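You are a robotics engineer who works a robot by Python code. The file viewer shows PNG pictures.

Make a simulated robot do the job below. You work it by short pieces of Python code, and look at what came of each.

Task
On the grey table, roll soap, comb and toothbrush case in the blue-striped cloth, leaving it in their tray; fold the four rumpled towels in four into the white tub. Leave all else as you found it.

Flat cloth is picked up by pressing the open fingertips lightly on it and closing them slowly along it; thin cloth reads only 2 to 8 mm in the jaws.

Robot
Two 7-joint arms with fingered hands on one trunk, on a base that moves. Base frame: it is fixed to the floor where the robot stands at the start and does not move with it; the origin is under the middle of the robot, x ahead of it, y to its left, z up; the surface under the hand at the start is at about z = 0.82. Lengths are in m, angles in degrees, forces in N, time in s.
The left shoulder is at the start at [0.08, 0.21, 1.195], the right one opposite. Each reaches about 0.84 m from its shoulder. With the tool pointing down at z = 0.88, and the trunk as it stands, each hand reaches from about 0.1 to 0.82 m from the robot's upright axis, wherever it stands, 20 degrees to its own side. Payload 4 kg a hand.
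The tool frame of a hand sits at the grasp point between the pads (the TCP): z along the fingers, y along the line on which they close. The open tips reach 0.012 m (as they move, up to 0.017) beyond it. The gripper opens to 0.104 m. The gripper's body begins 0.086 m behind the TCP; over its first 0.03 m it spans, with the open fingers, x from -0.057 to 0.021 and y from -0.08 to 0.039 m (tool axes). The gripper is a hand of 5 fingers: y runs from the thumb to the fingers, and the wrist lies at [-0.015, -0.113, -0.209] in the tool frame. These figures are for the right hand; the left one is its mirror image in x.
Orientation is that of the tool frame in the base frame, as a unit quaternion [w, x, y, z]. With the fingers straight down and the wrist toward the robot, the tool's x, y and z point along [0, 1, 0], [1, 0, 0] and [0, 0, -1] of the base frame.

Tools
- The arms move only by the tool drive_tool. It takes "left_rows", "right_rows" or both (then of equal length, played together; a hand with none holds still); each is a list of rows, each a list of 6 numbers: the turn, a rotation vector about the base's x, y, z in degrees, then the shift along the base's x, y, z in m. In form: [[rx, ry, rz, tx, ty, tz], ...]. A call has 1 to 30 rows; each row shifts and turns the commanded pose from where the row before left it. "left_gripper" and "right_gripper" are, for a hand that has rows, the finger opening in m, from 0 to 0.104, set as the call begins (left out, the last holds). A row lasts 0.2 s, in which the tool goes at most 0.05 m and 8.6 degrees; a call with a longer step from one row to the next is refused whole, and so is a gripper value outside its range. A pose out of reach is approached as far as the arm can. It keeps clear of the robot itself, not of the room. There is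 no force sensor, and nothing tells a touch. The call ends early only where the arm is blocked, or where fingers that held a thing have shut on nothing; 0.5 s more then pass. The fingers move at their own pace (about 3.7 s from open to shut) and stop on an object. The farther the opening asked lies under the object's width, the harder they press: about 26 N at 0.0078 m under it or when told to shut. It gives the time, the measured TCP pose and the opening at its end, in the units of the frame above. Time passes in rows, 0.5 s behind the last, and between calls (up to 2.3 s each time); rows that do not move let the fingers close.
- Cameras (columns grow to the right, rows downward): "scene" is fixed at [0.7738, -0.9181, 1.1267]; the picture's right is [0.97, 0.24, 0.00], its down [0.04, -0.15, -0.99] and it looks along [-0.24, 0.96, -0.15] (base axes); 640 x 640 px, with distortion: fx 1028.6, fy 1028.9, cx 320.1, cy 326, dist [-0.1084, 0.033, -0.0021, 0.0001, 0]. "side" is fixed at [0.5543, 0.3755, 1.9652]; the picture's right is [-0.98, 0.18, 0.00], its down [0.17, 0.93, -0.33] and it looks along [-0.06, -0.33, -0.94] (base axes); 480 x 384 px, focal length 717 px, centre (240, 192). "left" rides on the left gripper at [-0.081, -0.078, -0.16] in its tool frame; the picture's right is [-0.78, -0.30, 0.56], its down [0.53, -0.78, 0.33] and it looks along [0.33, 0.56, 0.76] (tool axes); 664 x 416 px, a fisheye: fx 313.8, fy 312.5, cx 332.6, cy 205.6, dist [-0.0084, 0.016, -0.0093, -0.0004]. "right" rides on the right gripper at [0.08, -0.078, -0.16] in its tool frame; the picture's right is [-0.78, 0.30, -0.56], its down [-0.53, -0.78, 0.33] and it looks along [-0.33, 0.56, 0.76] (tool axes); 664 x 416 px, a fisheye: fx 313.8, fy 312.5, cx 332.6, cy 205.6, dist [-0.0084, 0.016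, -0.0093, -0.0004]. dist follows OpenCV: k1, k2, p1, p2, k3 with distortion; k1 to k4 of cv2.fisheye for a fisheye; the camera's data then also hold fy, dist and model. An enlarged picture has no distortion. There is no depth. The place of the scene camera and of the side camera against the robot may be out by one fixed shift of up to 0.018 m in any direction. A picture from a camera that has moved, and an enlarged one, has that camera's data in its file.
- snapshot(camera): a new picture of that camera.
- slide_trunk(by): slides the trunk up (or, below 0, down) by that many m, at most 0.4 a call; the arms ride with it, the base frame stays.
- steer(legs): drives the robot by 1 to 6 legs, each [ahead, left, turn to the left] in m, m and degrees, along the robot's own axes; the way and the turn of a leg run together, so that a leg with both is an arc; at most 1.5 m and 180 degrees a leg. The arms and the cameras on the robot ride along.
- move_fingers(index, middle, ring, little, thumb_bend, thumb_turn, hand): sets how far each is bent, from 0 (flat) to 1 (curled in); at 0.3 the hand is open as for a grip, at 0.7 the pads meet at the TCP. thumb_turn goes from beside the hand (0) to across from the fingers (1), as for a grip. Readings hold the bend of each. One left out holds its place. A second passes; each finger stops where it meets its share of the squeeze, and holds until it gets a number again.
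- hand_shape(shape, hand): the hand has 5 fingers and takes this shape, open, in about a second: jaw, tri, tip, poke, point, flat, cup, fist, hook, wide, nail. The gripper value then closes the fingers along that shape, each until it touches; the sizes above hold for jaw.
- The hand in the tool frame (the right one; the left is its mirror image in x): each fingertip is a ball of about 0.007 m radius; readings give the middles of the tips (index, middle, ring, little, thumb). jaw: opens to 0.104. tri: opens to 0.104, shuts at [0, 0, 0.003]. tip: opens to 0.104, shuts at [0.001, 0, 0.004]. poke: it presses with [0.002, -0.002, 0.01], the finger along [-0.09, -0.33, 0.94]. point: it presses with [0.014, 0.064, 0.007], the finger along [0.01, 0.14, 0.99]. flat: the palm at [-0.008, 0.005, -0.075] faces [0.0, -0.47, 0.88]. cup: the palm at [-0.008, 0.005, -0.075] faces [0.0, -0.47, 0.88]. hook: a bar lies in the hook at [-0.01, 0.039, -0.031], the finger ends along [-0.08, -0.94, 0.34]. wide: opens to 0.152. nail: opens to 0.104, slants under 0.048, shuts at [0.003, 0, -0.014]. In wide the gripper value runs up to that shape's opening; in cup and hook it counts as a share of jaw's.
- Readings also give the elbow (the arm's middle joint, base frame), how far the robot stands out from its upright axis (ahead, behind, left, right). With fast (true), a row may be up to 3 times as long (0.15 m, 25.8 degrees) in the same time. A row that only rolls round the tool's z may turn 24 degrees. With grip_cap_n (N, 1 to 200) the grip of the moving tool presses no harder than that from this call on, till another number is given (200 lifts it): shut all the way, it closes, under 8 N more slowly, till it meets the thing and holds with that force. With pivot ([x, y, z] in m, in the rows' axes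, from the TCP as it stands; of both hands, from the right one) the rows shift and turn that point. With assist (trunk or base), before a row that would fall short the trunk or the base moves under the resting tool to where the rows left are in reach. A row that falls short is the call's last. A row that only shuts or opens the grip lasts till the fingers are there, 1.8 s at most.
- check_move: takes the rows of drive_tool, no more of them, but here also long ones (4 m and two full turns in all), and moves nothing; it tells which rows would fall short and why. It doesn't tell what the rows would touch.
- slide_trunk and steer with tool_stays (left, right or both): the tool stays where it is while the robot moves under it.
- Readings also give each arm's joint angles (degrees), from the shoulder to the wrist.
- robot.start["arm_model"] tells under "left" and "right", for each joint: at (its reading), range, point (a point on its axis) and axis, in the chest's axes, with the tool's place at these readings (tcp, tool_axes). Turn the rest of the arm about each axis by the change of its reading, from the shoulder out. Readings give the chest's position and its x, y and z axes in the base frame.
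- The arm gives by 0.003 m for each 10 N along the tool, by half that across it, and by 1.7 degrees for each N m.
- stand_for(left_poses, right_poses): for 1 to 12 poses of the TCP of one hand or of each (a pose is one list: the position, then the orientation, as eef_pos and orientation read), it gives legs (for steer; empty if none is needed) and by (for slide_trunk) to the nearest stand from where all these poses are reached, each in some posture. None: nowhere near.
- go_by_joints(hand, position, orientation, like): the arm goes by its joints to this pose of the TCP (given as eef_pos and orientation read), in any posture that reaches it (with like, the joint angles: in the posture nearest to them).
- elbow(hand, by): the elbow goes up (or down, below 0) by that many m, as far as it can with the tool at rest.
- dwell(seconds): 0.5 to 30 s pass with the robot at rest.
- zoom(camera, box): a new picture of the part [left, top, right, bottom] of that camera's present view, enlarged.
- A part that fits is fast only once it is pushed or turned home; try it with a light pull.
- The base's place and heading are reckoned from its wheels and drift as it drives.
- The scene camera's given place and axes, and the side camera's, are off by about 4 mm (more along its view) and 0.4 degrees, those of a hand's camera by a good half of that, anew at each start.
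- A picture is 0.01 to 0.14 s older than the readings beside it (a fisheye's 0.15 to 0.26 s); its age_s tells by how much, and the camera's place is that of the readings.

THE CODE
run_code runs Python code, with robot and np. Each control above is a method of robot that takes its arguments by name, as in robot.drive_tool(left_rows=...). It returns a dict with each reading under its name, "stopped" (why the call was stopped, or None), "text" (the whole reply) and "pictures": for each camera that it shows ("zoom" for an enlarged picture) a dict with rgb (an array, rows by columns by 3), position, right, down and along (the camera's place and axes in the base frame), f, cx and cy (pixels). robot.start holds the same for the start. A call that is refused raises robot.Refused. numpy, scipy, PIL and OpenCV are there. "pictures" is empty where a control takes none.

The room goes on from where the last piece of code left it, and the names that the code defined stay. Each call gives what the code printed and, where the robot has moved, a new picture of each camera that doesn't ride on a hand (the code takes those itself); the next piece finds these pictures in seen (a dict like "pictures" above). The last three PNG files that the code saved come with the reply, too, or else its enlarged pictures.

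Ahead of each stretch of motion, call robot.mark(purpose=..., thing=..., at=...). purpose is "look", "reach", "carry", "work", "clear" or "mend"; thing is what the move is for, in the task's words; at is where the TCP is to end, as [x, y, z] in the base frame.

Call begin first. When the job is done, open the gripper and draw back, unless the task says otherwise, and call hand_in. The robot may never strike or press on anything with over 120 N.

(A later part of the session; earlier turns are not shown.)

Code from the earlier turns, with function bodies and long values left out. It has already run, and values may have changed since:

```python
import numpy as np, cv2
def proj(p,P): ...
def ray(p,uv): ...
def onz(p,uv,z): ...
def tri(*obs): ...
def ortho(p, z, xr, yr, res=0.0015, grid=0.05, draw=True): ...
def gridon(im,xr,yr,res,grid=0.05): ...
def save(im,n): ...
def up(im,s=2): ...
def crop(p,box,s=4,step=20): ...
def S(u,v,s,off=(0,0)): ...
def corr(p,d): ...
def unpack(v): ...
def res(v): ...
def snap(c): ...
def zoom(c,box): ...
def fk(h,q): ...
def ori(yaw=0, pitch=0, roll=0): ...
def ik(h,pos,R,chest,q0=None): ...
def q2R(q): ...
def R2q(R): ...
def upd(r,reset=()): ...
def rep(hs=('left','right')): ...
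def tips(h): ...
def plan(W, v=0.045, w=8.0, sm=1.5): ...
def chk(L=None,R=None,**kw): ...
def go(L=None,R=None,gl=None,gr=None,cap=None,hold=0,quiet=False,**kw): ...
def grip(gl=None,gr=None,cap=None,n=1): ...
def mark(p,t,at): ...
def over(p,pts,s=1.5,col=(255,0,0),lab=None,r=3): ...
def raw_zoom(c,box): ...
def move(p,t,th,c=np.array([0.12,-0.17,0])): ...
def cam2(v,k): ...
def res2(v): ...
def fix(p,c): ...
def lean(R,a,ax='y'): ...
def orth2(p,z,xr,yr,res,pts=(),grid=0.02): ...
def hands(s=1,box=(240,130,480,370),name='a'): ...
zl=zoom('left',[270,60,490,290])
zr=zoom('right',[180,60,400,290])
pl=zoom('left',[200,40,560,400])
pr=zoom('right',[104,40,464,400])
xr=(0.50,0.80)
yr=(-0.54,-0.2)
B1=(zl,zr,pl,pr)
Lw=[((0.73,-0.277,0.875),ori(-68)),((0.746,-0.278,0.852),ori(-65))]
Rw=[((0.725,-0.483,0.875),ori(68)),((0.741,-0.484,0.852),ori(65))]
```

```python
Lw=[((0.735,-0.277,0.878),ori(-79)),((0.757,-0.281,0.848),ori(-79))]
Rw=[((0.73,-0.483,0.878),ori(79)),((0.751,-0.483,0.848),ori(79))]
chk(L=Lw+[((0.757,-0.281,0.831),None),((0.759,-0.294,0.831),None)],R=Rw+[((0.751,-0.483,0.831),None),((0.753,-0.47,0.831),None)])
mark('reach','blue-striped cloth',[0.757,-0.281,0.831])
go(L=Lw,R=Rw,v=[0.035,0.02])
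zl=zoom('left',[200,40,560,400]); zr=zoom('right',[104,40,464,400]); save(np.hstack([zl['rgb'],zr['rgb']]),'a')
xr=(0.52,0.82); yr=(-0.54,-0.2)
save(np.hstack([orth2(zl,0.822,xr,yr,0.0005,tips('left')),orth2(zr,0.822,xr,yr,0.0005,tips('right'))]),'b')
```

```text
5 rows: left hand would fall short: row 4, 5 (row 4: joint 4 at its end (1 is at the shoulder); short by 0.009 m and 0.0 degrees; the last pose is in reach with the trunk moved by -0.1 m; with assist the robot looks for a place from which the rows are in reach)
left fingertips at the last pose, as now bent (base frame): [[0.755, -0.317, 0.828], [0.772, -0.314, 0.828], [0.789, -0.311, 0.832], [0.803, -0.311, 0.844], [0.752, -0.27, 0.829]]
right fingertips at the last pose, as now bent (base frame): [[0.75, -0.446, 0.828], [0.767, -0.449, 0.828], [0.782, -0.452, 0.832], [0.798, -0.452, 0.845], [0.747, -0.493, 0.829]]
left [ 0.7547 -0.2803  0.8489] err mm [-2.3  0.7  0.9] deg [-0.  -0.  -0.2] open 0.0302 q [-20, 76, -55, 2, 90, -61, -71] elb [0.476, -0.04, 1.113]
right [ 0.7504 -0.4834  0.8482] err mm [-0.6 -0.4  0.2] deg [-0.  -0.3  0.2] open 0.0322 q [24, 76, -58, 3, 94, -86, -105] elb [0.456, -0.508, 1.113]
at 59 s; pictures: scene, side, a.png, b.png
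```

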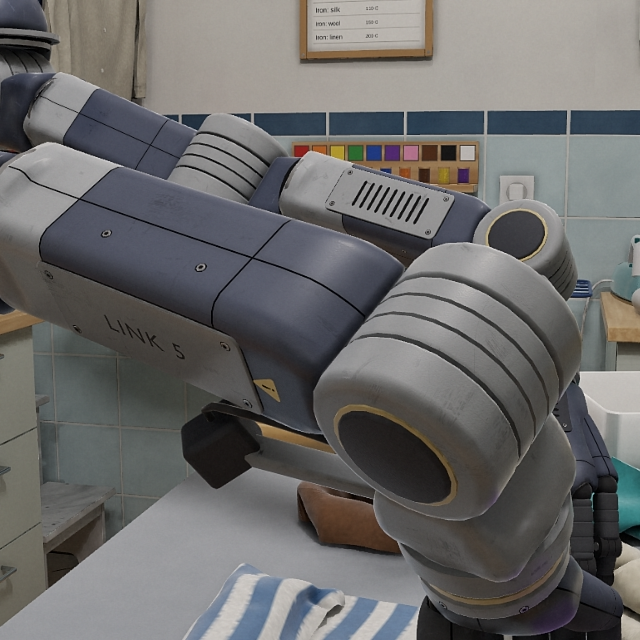

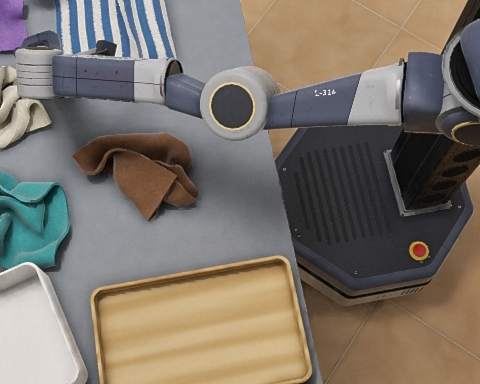

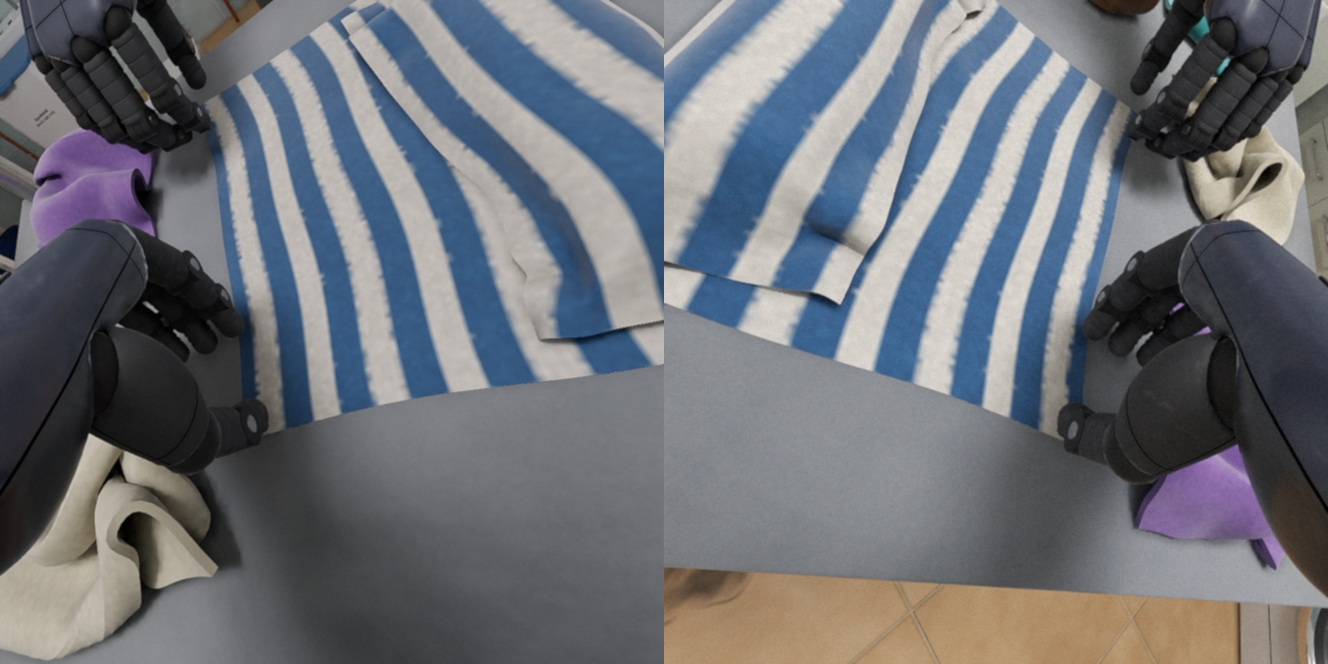

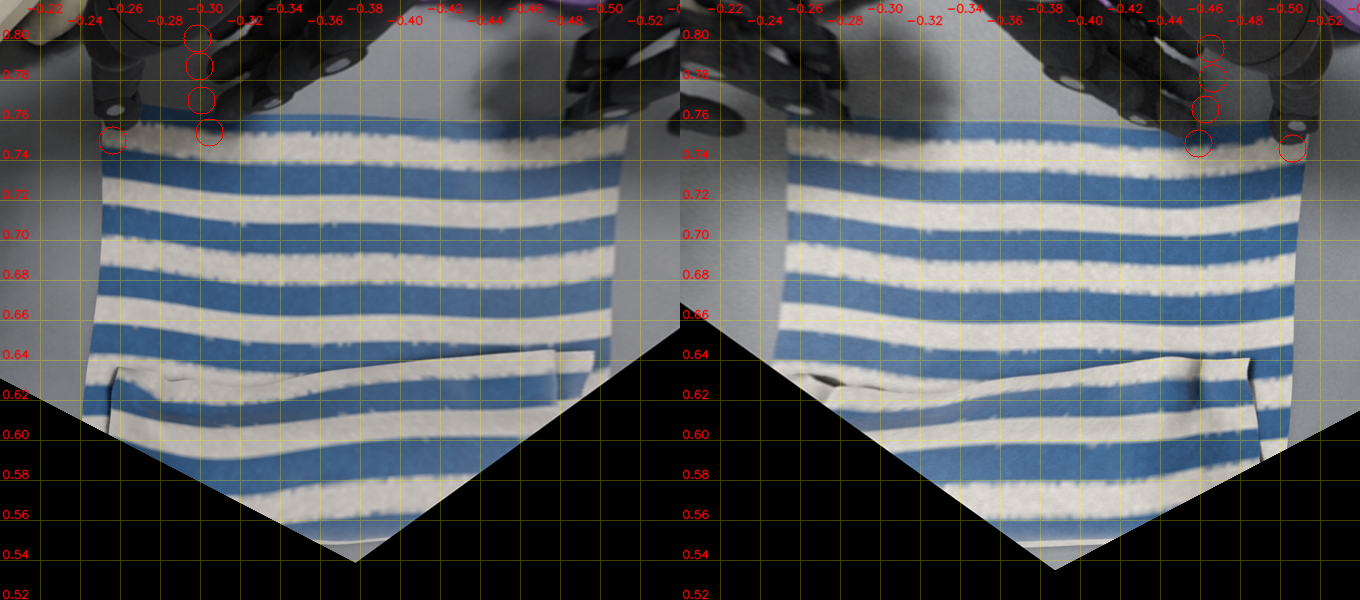

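```python
def prof(views,y,xr=(0.53,0.66),zr=(0.815,0.875),res=0.00025):
    xs=np.arange(xr[0],xr[1],res); zs=np.arange(zr[1],zr[0],-res); Zg,Xg=np.meshgrid(zs,xs,indexing='ij'); ch=[]
    for p in views:
        uv=proj(p,np.stack([Xg,np.full_like(Xg,y),Zg],-1)).astype(np.float32); im=cv2.remap(p['rgb'],uv[...,0],uv[...,1],cv2.INTER_LINEAR).astype(float)
        ch.append(np.clip((im[...,0]+1)/(im[...,2]+1)*300-80,0,255))
    im=np.stack([ch[0],ch[1],ch[1]],-1).astype(np.uint8)
    for g in np.arange(0.82,zr[1],0.01): r=int((zr[1]-g)/res); cv2.line(im,(0,r),(im.shape[1],r),(255,255,0),1); cv2.putText(im,'%.2f'%g,(0,r),0,0.4,(0,255,0))
    for g in np.arange(0.54,xr[1],0.02): c=int((g-xr[0])/res); cv2.putText(im,'|%.2f'%g,(c,12),0,0.4,(0,255,0))
    return im
zl2=zoom('left',[330,0,640,310]); zr2=zoom('right',[24,0,334,310])
save(np.vstack([np.hstack([prof([B1[2],zl2],y),prof([B1[3],zr2],y)]) for y in (-0.31,-0.37,-0.43)]),'a')
save(zoom('scene',[150,520,430,640])['rgb'],'b')
chk(L=[((0.754,-0.280,0.831),ori(-70)),((0.756,-0.293,0.831),None)],R=[((0.748,-0.484,0.831),ori(70)),((0.75,-0.471,0.831),None)])
```

```text
3 rows: every row is in reach
left fingertips at the last pose, as now bent (base frame): [[0.756, -0.316, 0.828], [0.772, -0.31, 0.828], [0.788, -0.305, 0.832], [0.802, -0.302, 0.844], [0.745, -0.27, 0.829]]
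right fingertips at the last pose, as now bent (base frame): [[0.751, -0.447, 0.828], [0.767, -0.453, 0.828], [0.782, -0.458, 0.832], [0.797, -0.46, 0.845], [0.741, -0.493, 0.829]]
at 59 s; pictures: scene, side, a.png, b.png
```

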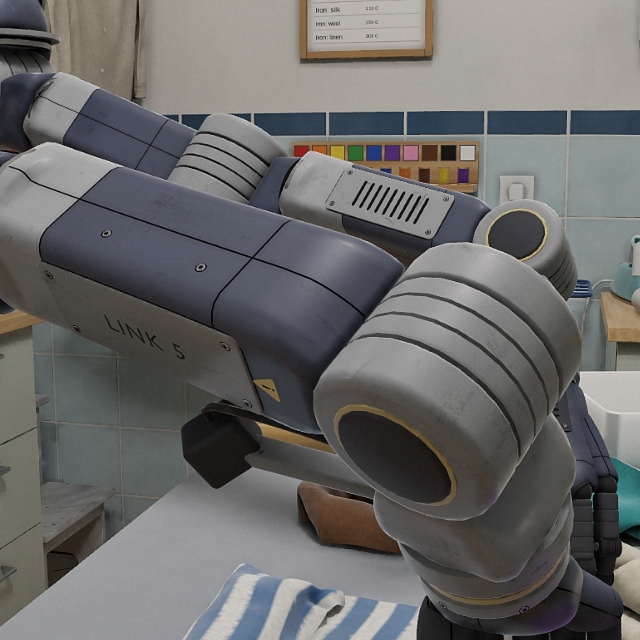

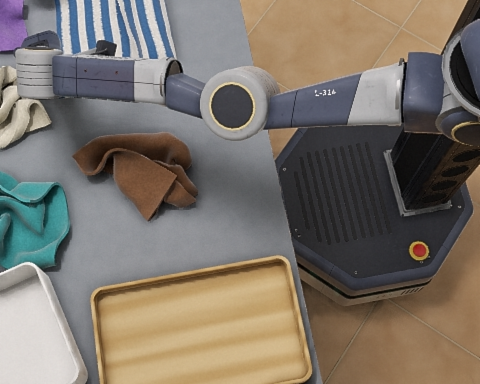

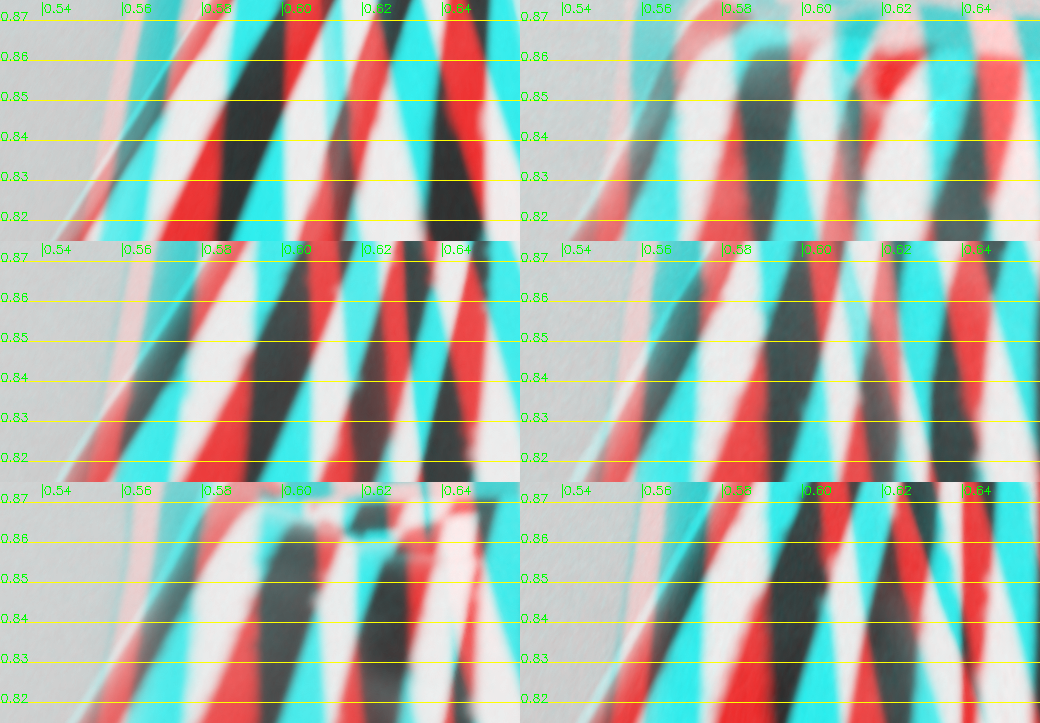

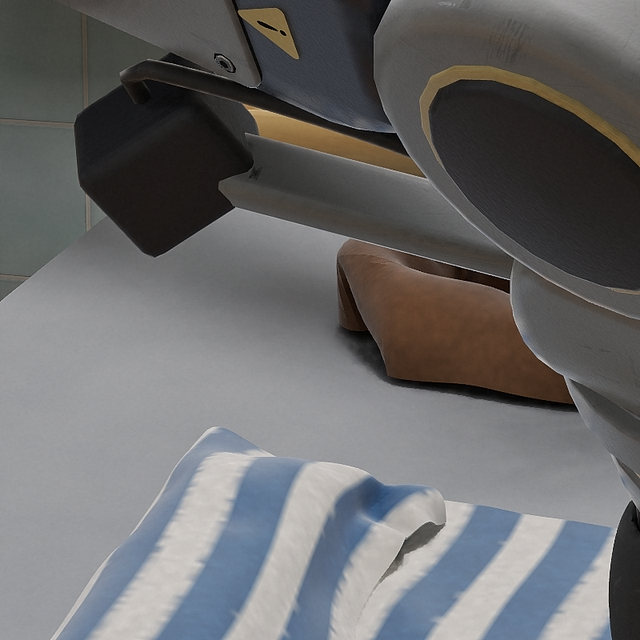

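```python
mark('reach','blue-striped cloth',[0.756,-0.293,0.831])
go(L=[((0.754,-0.280,0.8305),ori(-70))],R=[((0.748,-0.484,0.831),ori(70))],v=0.011,w=5)
go(L=[((0.755,-0.293,0.8305),None)],R=[((0.749,-0.471,0.831),None)],v=0.0027,gl=0.0,gr=0.0,cap=22,hold=2,sm=1.0)
print(tips('left').round(4)); print(tips('right').round(4))
zl,zr=hands()
```

```text
left [ 0.7523 -0.28    0.8331] err mm [-1.7  0.   2.6] deg [-0.2 -0.4 -0.2] open 0.0308 q [-13, 70, -60, 19, 84, -54, -52] elb [0.474, -0.004, 1.083]
right [ 0.7472 -0.4838  0.8325] err mm [-0.8  0.2  1.5] deg [0.1 0.1 0.3] open 0.0322 q [31, 70, -58, 19, 92, -79, -92] elb [0.428, -0.535, 1.082]
left [ 0.7534 -0.292   0.8331] err mm [-1.6  1.   2.6] deg [ 0.1 -0.3 -0.2] open 0.0 q [-17, 72, -58, 13, 85, -53, -54] elb [0.473, -0.023, 1.091]
right [ 0.7481 -0.471   0.8329] err mm [-0.9  0.   1.9] deg [0.1 0.1 0.2] open 0.0 q [31, 69, -58, 22, 91, -78, -90] elb [0.427, -0.534, 1.078]
[[ 0.7482 -0.2969  0.8288]
 [ 0.7634 -0.2879  0.8288]
 [ 0.7792 -0.282   0.8335]
 [ 0.7941 -0.279   0.8454]
 [ 0.7512 -0.288   0.8294]]
[[ 0.7445 -0.4671  0.8293]
 [ 0.7563 -0.4725  0.829 ]
 [ 0.7733 -0.4802  0.8335]
 [ 0.7874 -0.4842  0.8449]
 [ 0.7455 -0.4779  0.8302]]
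at 62 s; pictures: scene, side, a.png
```

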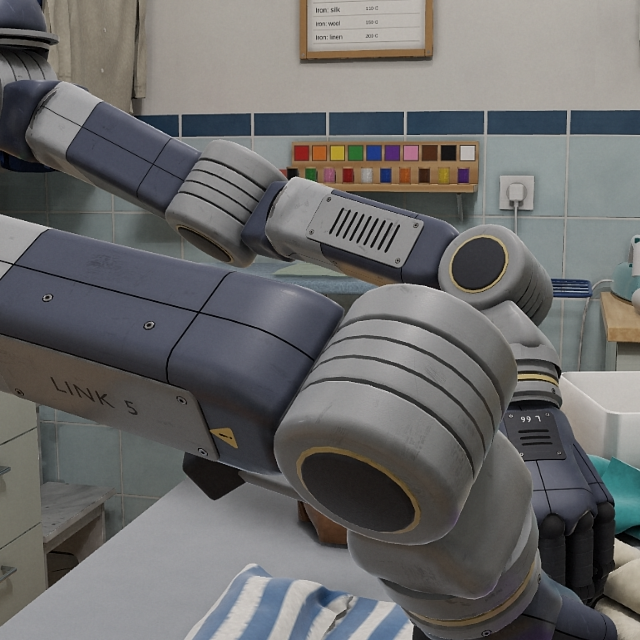

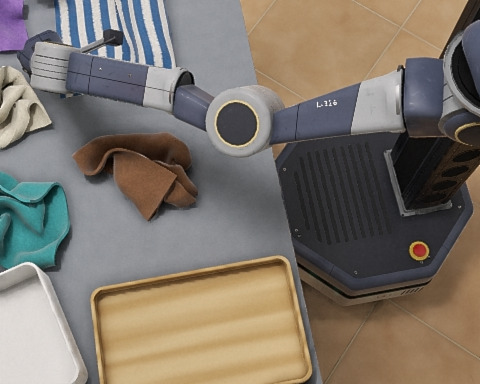

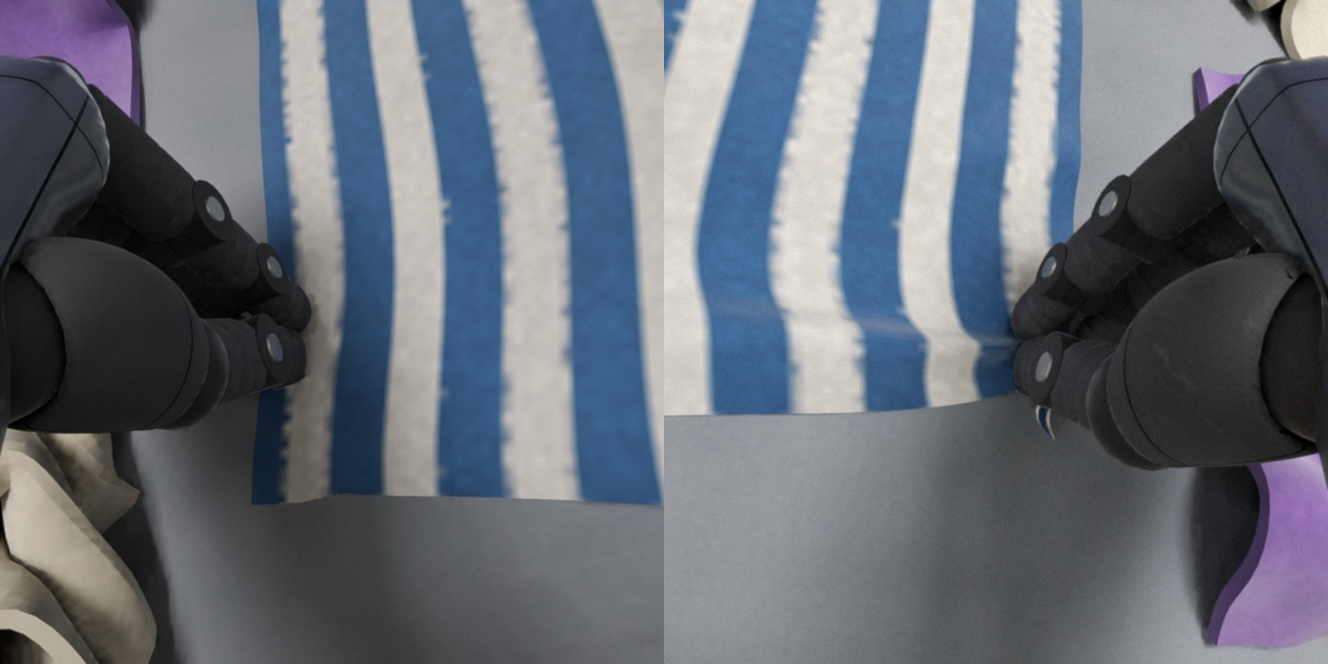

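```python
mark('mend','blue-striped cloth',[0.755,-0.293,0.8285])
go(L=[((0.755,-0.292,0.839),None)],v=0.01,sm=1.0,quiet=True)
go(L=[((0.754,-0.281,0.838),ori(-70,2.5)),((0.754,-0.281,0.8285),None)],v=[0.0022,0.006],gl=0.034,sm=1.0)
print(tips('left').round(4))
go(L=[((0.755,-0.294,0.8285),None)],v=0.0025,gl=0.0,cap=22,hold=2,sm=1.0)
print(tips('left').round(4))
zl,zr=hands()
```

```text
left [ 0.7521 -0.2803  0.8335] err mm [-1.9  0.7  5. ] deg [ 0.1 -0.  -0.2] open 0.0347 q [-12, 69, -61, 21, 87, -52, -53] elb [0.473, 0.004, 1.08]
[[ 0.7549 -0.3048  0.8307]
 [ 0.7726 -0.3     0.8311]
 [ 0.7863 -0.2929  0.8348]
 [ 0.8005 -0.291   0.8466]
 [ 0.7438 -0.2574  0.8296]]
left [ 0.7541 -0.2934  0.8335] err mm [-0.9  0.6  5. ] deg [ 0.2  0.  -0.2] open 0.0 q [-15, 71, -60, 15, 88, -52, -55] elb [0.473, -0.015, 1.086]
[[ 0.748  -0.2948  0.831 ]
 [ 0.7624 -0.2888  0.8307]
 [ 0.7804 -0.283   0.8329]
 [ 0.7949 -0.2798  0.846 ]
 [ 0.751  -0.2824  0.8289]]
at 67 s; pictures: scene, side, a.png
```

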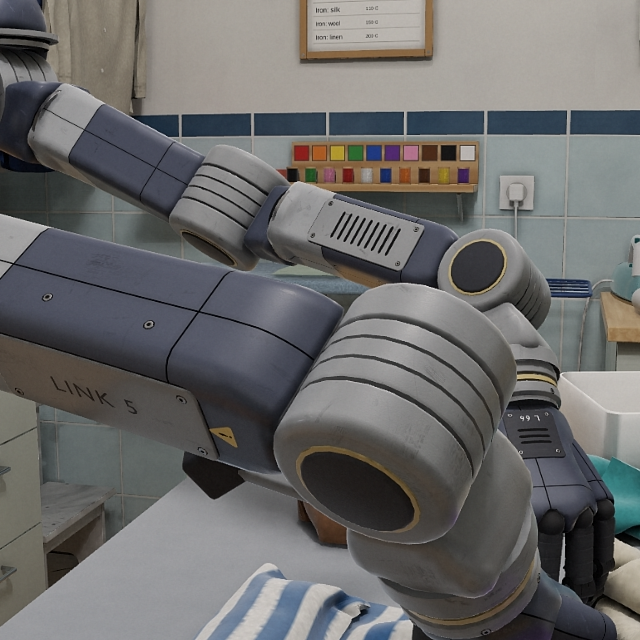

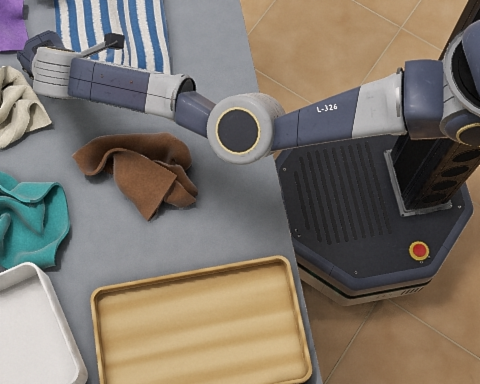

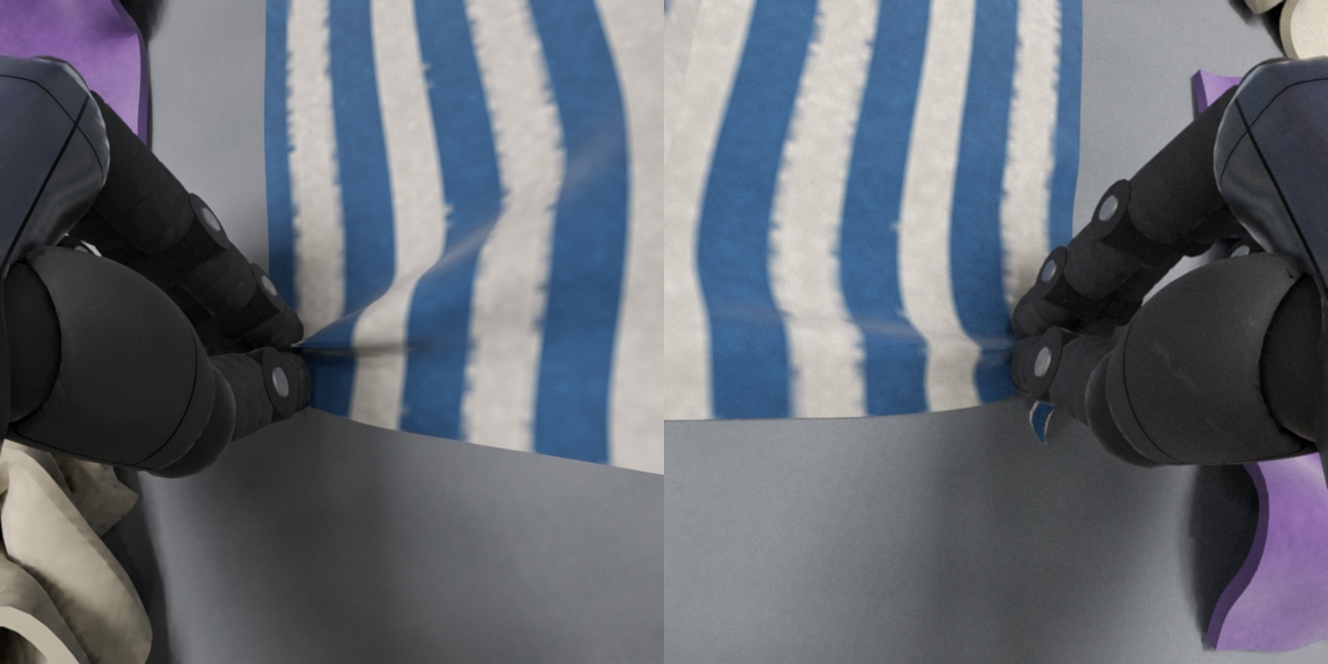

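```python
def both(pts,yl,yr,dx=-0.003):
    L=[((x,a,z),lean(ori(-yw),ln)) for (x,z,yw,ln),a in zip(pts,yl)]; R=[((x+dx,a,z),lean(ori(yw),ln)) for (x,z,yw,ln),a in zip(pts,yr)]
    return L,R
pts=[(0.742,0.862,70,-4),(0.705,0.895,73,-12),(0.65,0.902,77,-22),(0.59,0.888,80,-32),(0.555,0.868,80,-38)]
Lw,Rw=both(pts,[-0.291,-0.285,-0.281,-0.278,-0.278],[-0.471,-0.473,-0.472,-0.470,-0.470])
L2,R2=both([(0.535,0.842,80,-42)],[-0.278],[-0.470])
chk(L=Lw+L2,R=Rw+R2,v=0.02)
```

```text
16 rows: every row is in reach
left fingertips at the last pose, as now bent (base frame): [[0.531, -0.28, 0.836], [0.542, -0.276, 0.846], [0.553, -0.272, 0.861], [0.556, -0.271, 0.88], [0.533, -0.269, 0.84]]
right fingertips at the last pose, as now bent (base frame): [[0.53, -0.465, 0.836], [0.539, -0.47, 0.845], [0.551, -0.474, 0.861], [0.554, -0.476, 0.88], [0.533, -0.476, 0.839]]
at 70 s; pictures: scene, side
```

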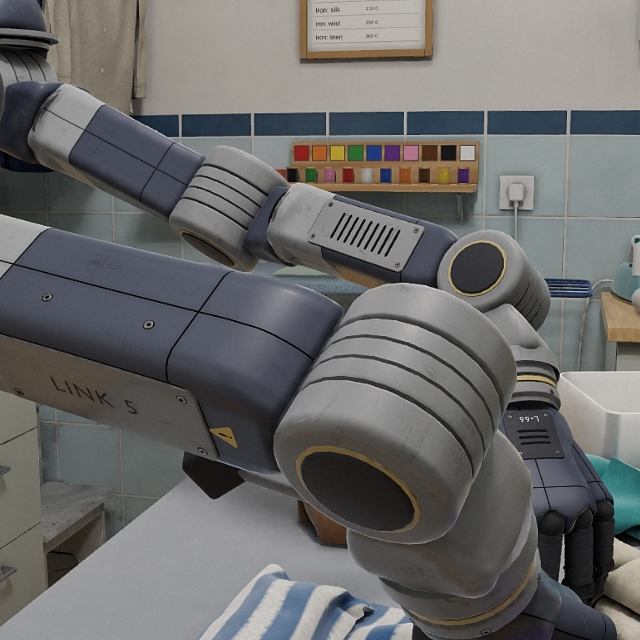

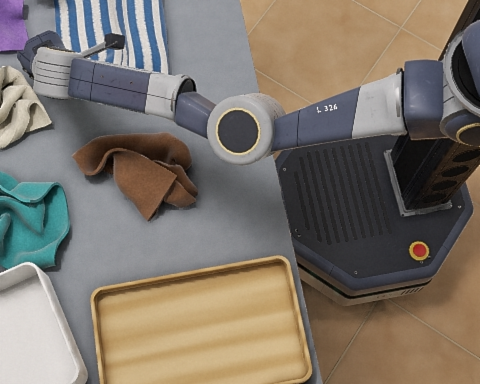

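```python
mark('work','blue-striped cloth',[0.555,-0.278,0.868])
go(L=Lw,R=Rw,v=0.02)
zl=zoom('left',[200,40,560,400]); zr=zoom('right',[104,40,464,400]); save(np.hstack([zl['rgb'],zr['rgb']]),'a')
save(zoom('scene',[120,480,400,640])['rgb'],'b'); save(zoom('side',[80,0,230,110])['rgb'],'c')
```

```text
left [ 0.5524 -0.2769  0.8693] err mm [-2.6  1.1  1.3] deg [ 0.1 -0.2 -0.1] open 0.0 q [20, 47, -96, 103, 7, -53, 3] elb [0.4, 0.136, 0.992]
right [ 0.5513 -0.4689  0.8687] err mm [-0.7  1.1  0.7] deg [0.1 0.1 0.1] open 0.0 q [104, 28, -78, 103, 77, -80, -108] elb [0.147, -0.503, 0.927]
at 73 s; pictures: scene, side, a.png, b.png, c.png
```

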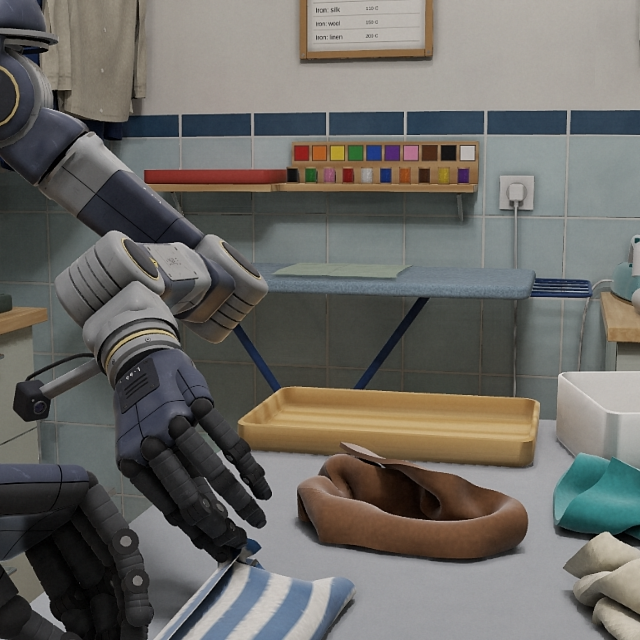

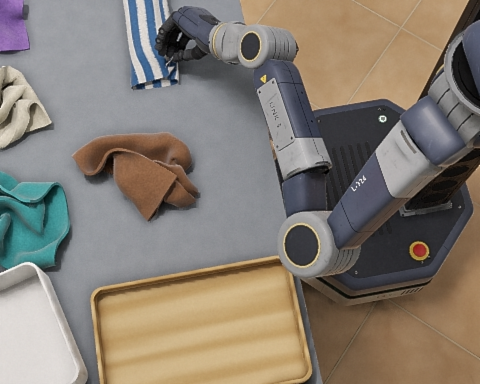

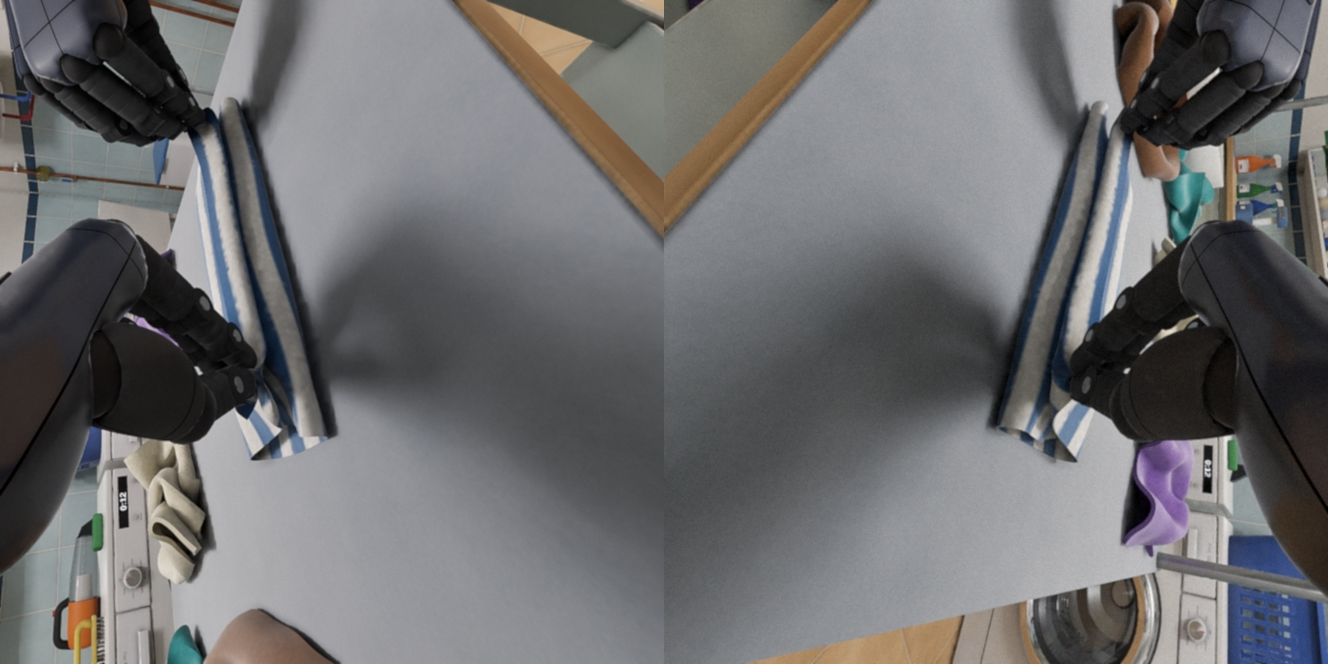

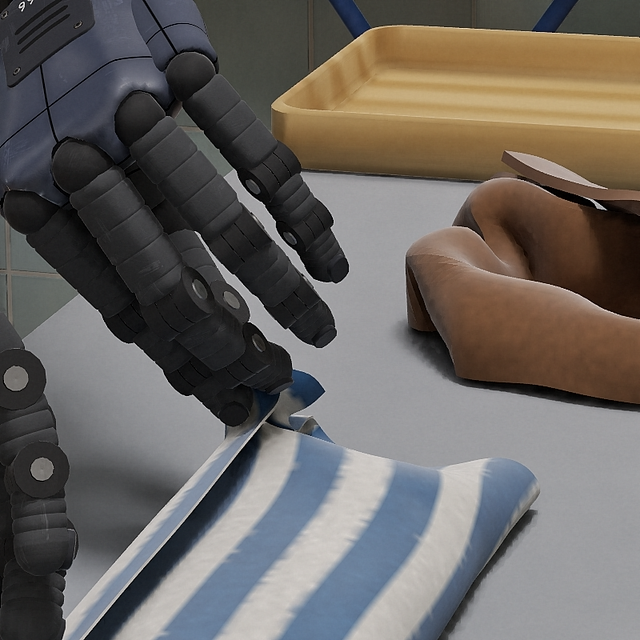

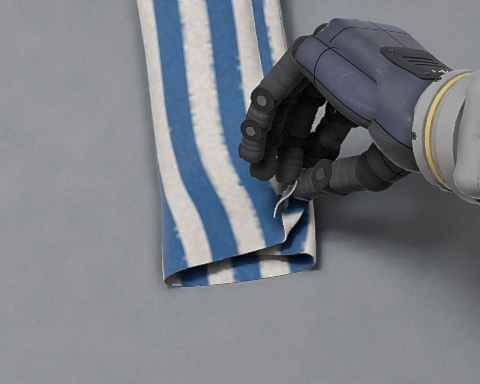

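```python
L2,R2=both([(0.535,0.856,80,-41),(0.518,0.842,80,-42)],[-0.278]*2,[-0.470]*2,dx=-0.001)
mark('work','blue-striped cloth',[0.518,-0.278,0.842])
go(L=L2,R=R2,v=0.011)
zl=zoom('left',[220,60,460,300]); zr=zoom('right',[204,60,444,300]); save(np.hstack([zl['rgb'],zr['rgb']]),'a')
save(zoom('scene',[120,480,400,640])['rgb'],'b'); zs=zoom('side',[80,0,230,110]); save(np.hstack([zs['rgb'],ortho(zs,0.835,(0.48,0.672),(-0.44,-0.21),0.0005,0.02)[:384]]),'c')
```

```text
left [ 0.5152 -0.277   0.8432] err mm [-2.8  1.   1.2] deg [0.2 0.3 0. ] open 0.0 q [23, 39, -104, 105, -8, -54, 7] elb [0.367, 0.136, 0.963]
right [ 0.5157 -0.4691  0.8432] err mm [-1.3  0.9  1.2] deg [-0.   0.1  0. ] open 0.0 q [105, 2, -57, 105, 62, -100, -128] elb [0.182, -0.372, 0.894]
at 75 s; pictures: scene, side, a.png, b.png, c.png
```

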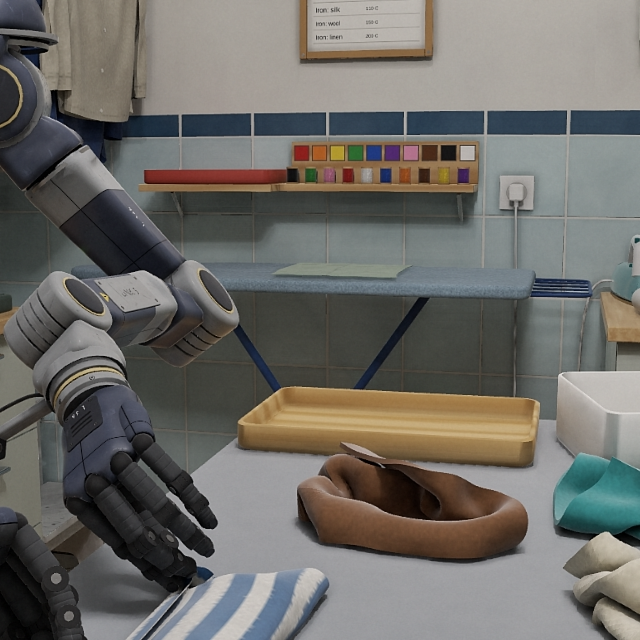

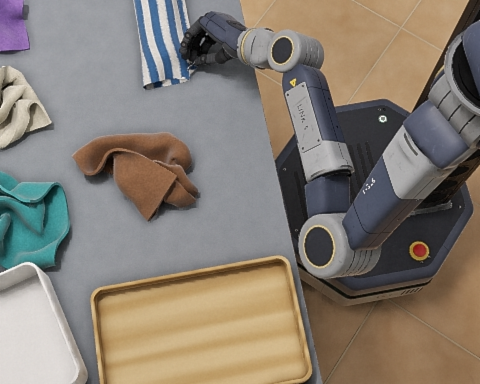

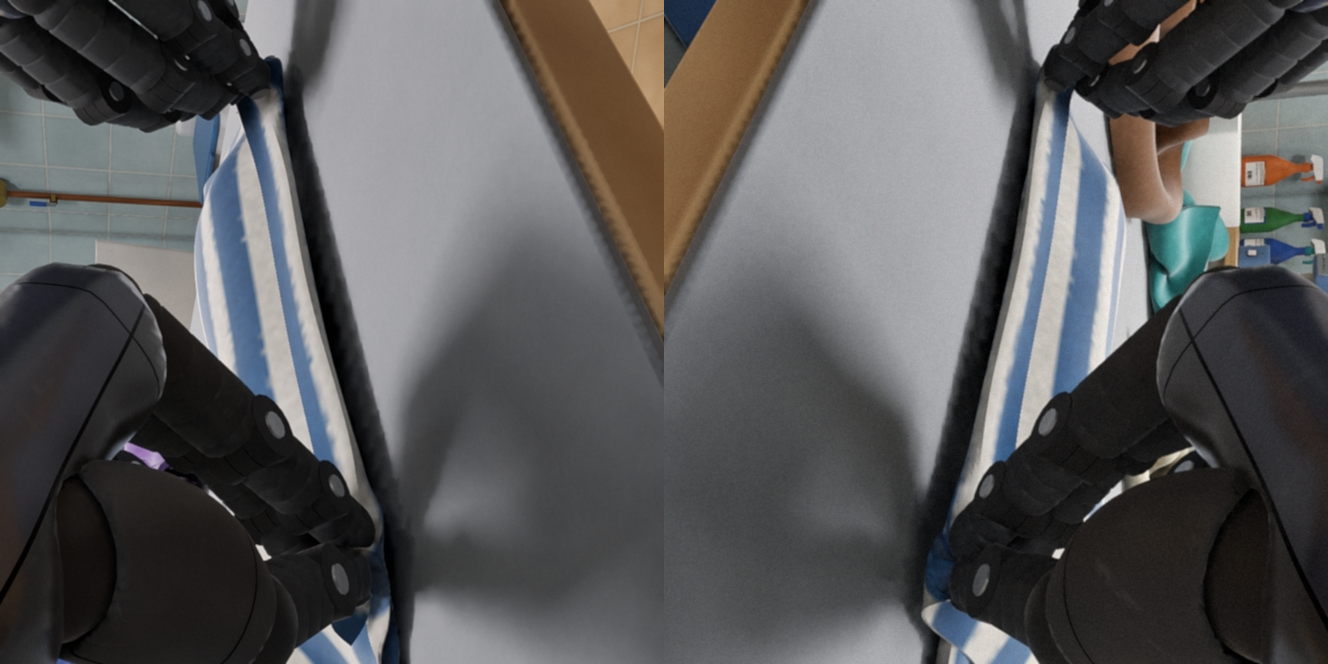

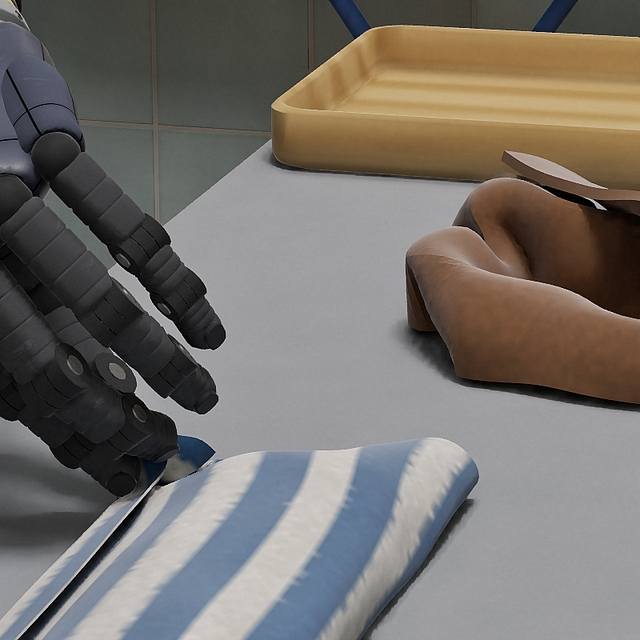

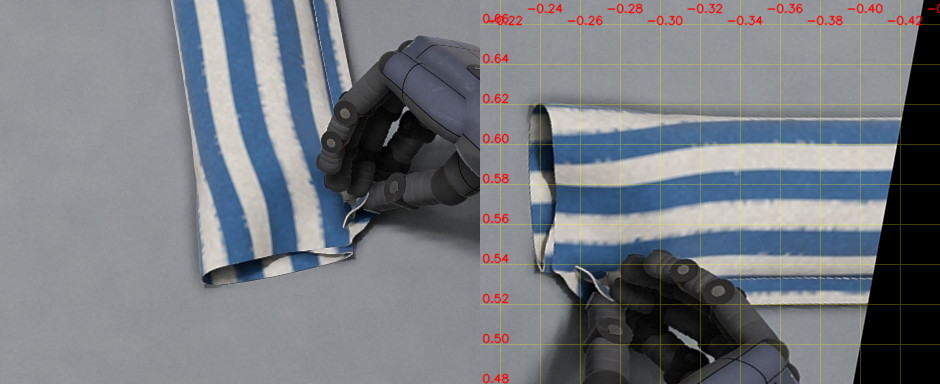

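```python
mark('clear','blue-striped cloth',[0.50,-0.275,0.875])
go(L=[((0.512,-0.273,0.840),None),((0.497,-0.273,0.872),lean(ori(-72),-30))],R=[((0.511,-0.475,0.840),None),((0.497,-0.485,0.875),lean(ori(72),-30))],v=[0.0018,0.02],gl=0.04,gr=0.04,sm=1.0,quiet=True)
mark('reach','roll',[0.575,-0.385,0.837])
Lw=[((0.53,-0.31,0.905),lean(ori(-35),-12)),((0.575,-0.385,0.89),ori(0))]
Rw=[((0.51,-0.56,0.95),lean(ori(42),-12)),((0.53,-0.585,0.98),ori(22))]
go(L=Lw,R=Rw,gl=0.098)
zl=zoom('left',[180,60,540,416]); zr=zoom('right',[40,30,300,290]); save(np.hstack([zl['rgb'],zr['rgb']]),'a')
zs=zoom('side',[80,0,230,110]); save(np.hstack([ortho(zs,0.835,(0.46,0.68),(-0.44,-0.21),0.0005,0.02),orth2(zl,0.835,(0.46,0.68),(-0.54,-0.30),0.0005,tips('left'))]),'c')
```

```text
left [ 0.5724 -0.3851  0.8915] err mm [-2.6 -0.1  1.5] deg [ 0.2 -0.  -0.2] open 0.0963 q [-35, 56, -48, 62, 3, -93, 72] elb [0.405, -0.084, 1.018]
right [ 0.529  -0.5848  0.9812] err mm [-1.   0.2  1.2] deg [ 0.2 -0.1  0.2] open 0.0392 q [75, 44, -35, 102, 61, -105, -32] elb [0.237, -0.571, 0.969]
at 82 s; pictures: scene, side, a.png, c.png
```

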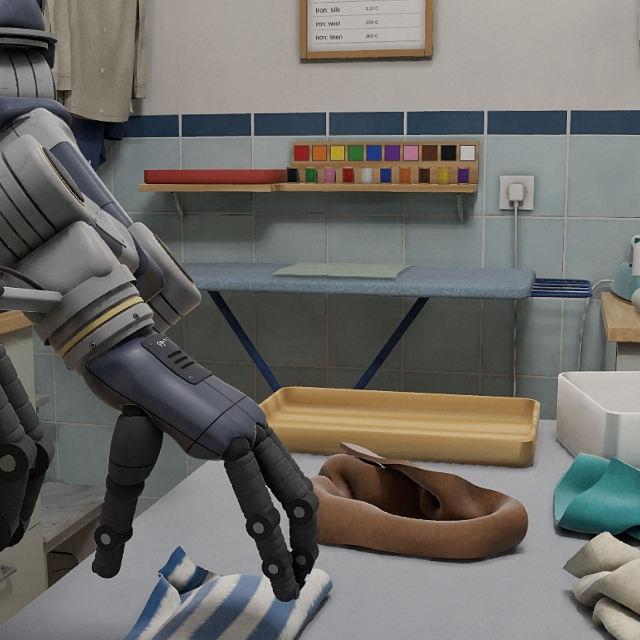

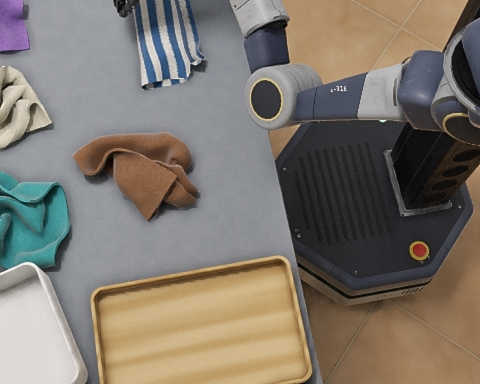

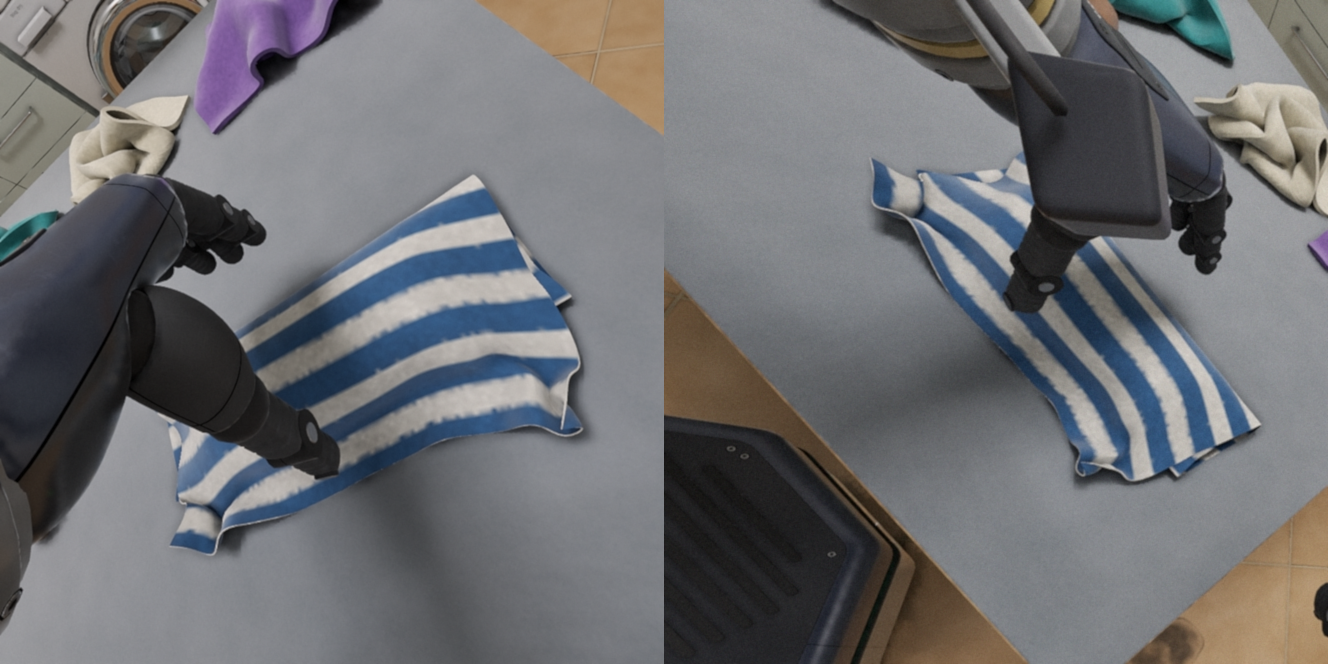

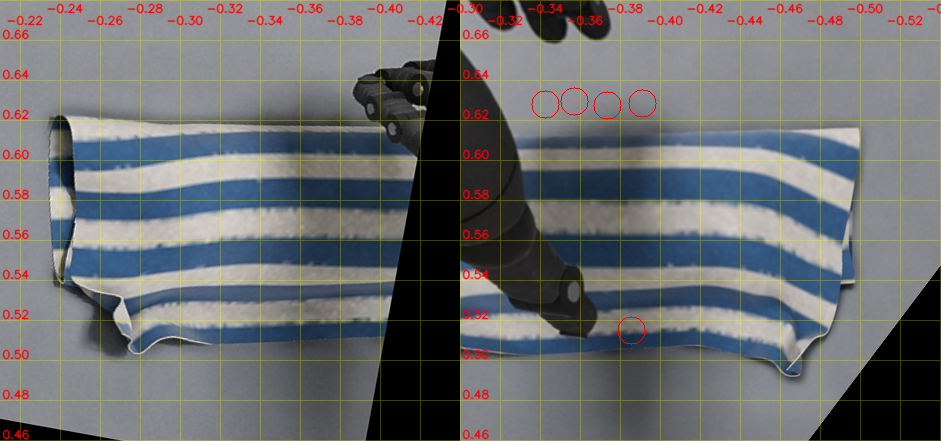

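```python
mark('reach','roll',[0.579,-0.385,0.836])
go(L=[((0.5795,-0.385,0.8355),None)],v=0.016)
print(tips('left').round(4))
grip(gl=0.035,cap=14,n=1)
print(tips('left').round(4))
zl=zoom('left',[180,60,540,416]); zr=zoom('right',[40,30,300,290]); save(np.hstack([zl['rgb'],zr['rgb']]),'a')
save(zoom('scene',[120,480,400,640])['rgb'],'b')
```

```text
left [ 0.5773 -0.3846  0.8366] err mm [-2.2  0.4  1.1] deg [ 0.1 -0.1 -0.2] open 0.0963 q [-36, 52, -48, 56, 1, -85, 74] elb [0.393, -0.078, 1.001]
[[ 0.6332 -0.3907  0.8331]
 [ 0.6323 -0.3732  0.8324]
 [ 0.6341 -0.3568  0.8356]
 [ 0.6327 -0.3424  0.8548]
 [ 0.5198 -0.385   0.8338]]
left [ 0.5769 -0.3845  0.836 ] err mm [-2.6  0.5  0.5] deg [ 0.2 -0.  -0.2] open 0.0431 q [-36, 52, -48, 56, 1, -85, 74] elb [0.393, -0.079, 1.001]
[[ 0.6059 -0.3904  0.832 ]
 [ 0.6036 -0.3737  0.8313]
 [ 0.602  -0.3563  0.8362]
 [ 0.6002 -0.3426  0.8485]
 [ 0.5439 -0.385   0.8332]]
at 86 s; pictures: scene, side, a.png, b.png
```

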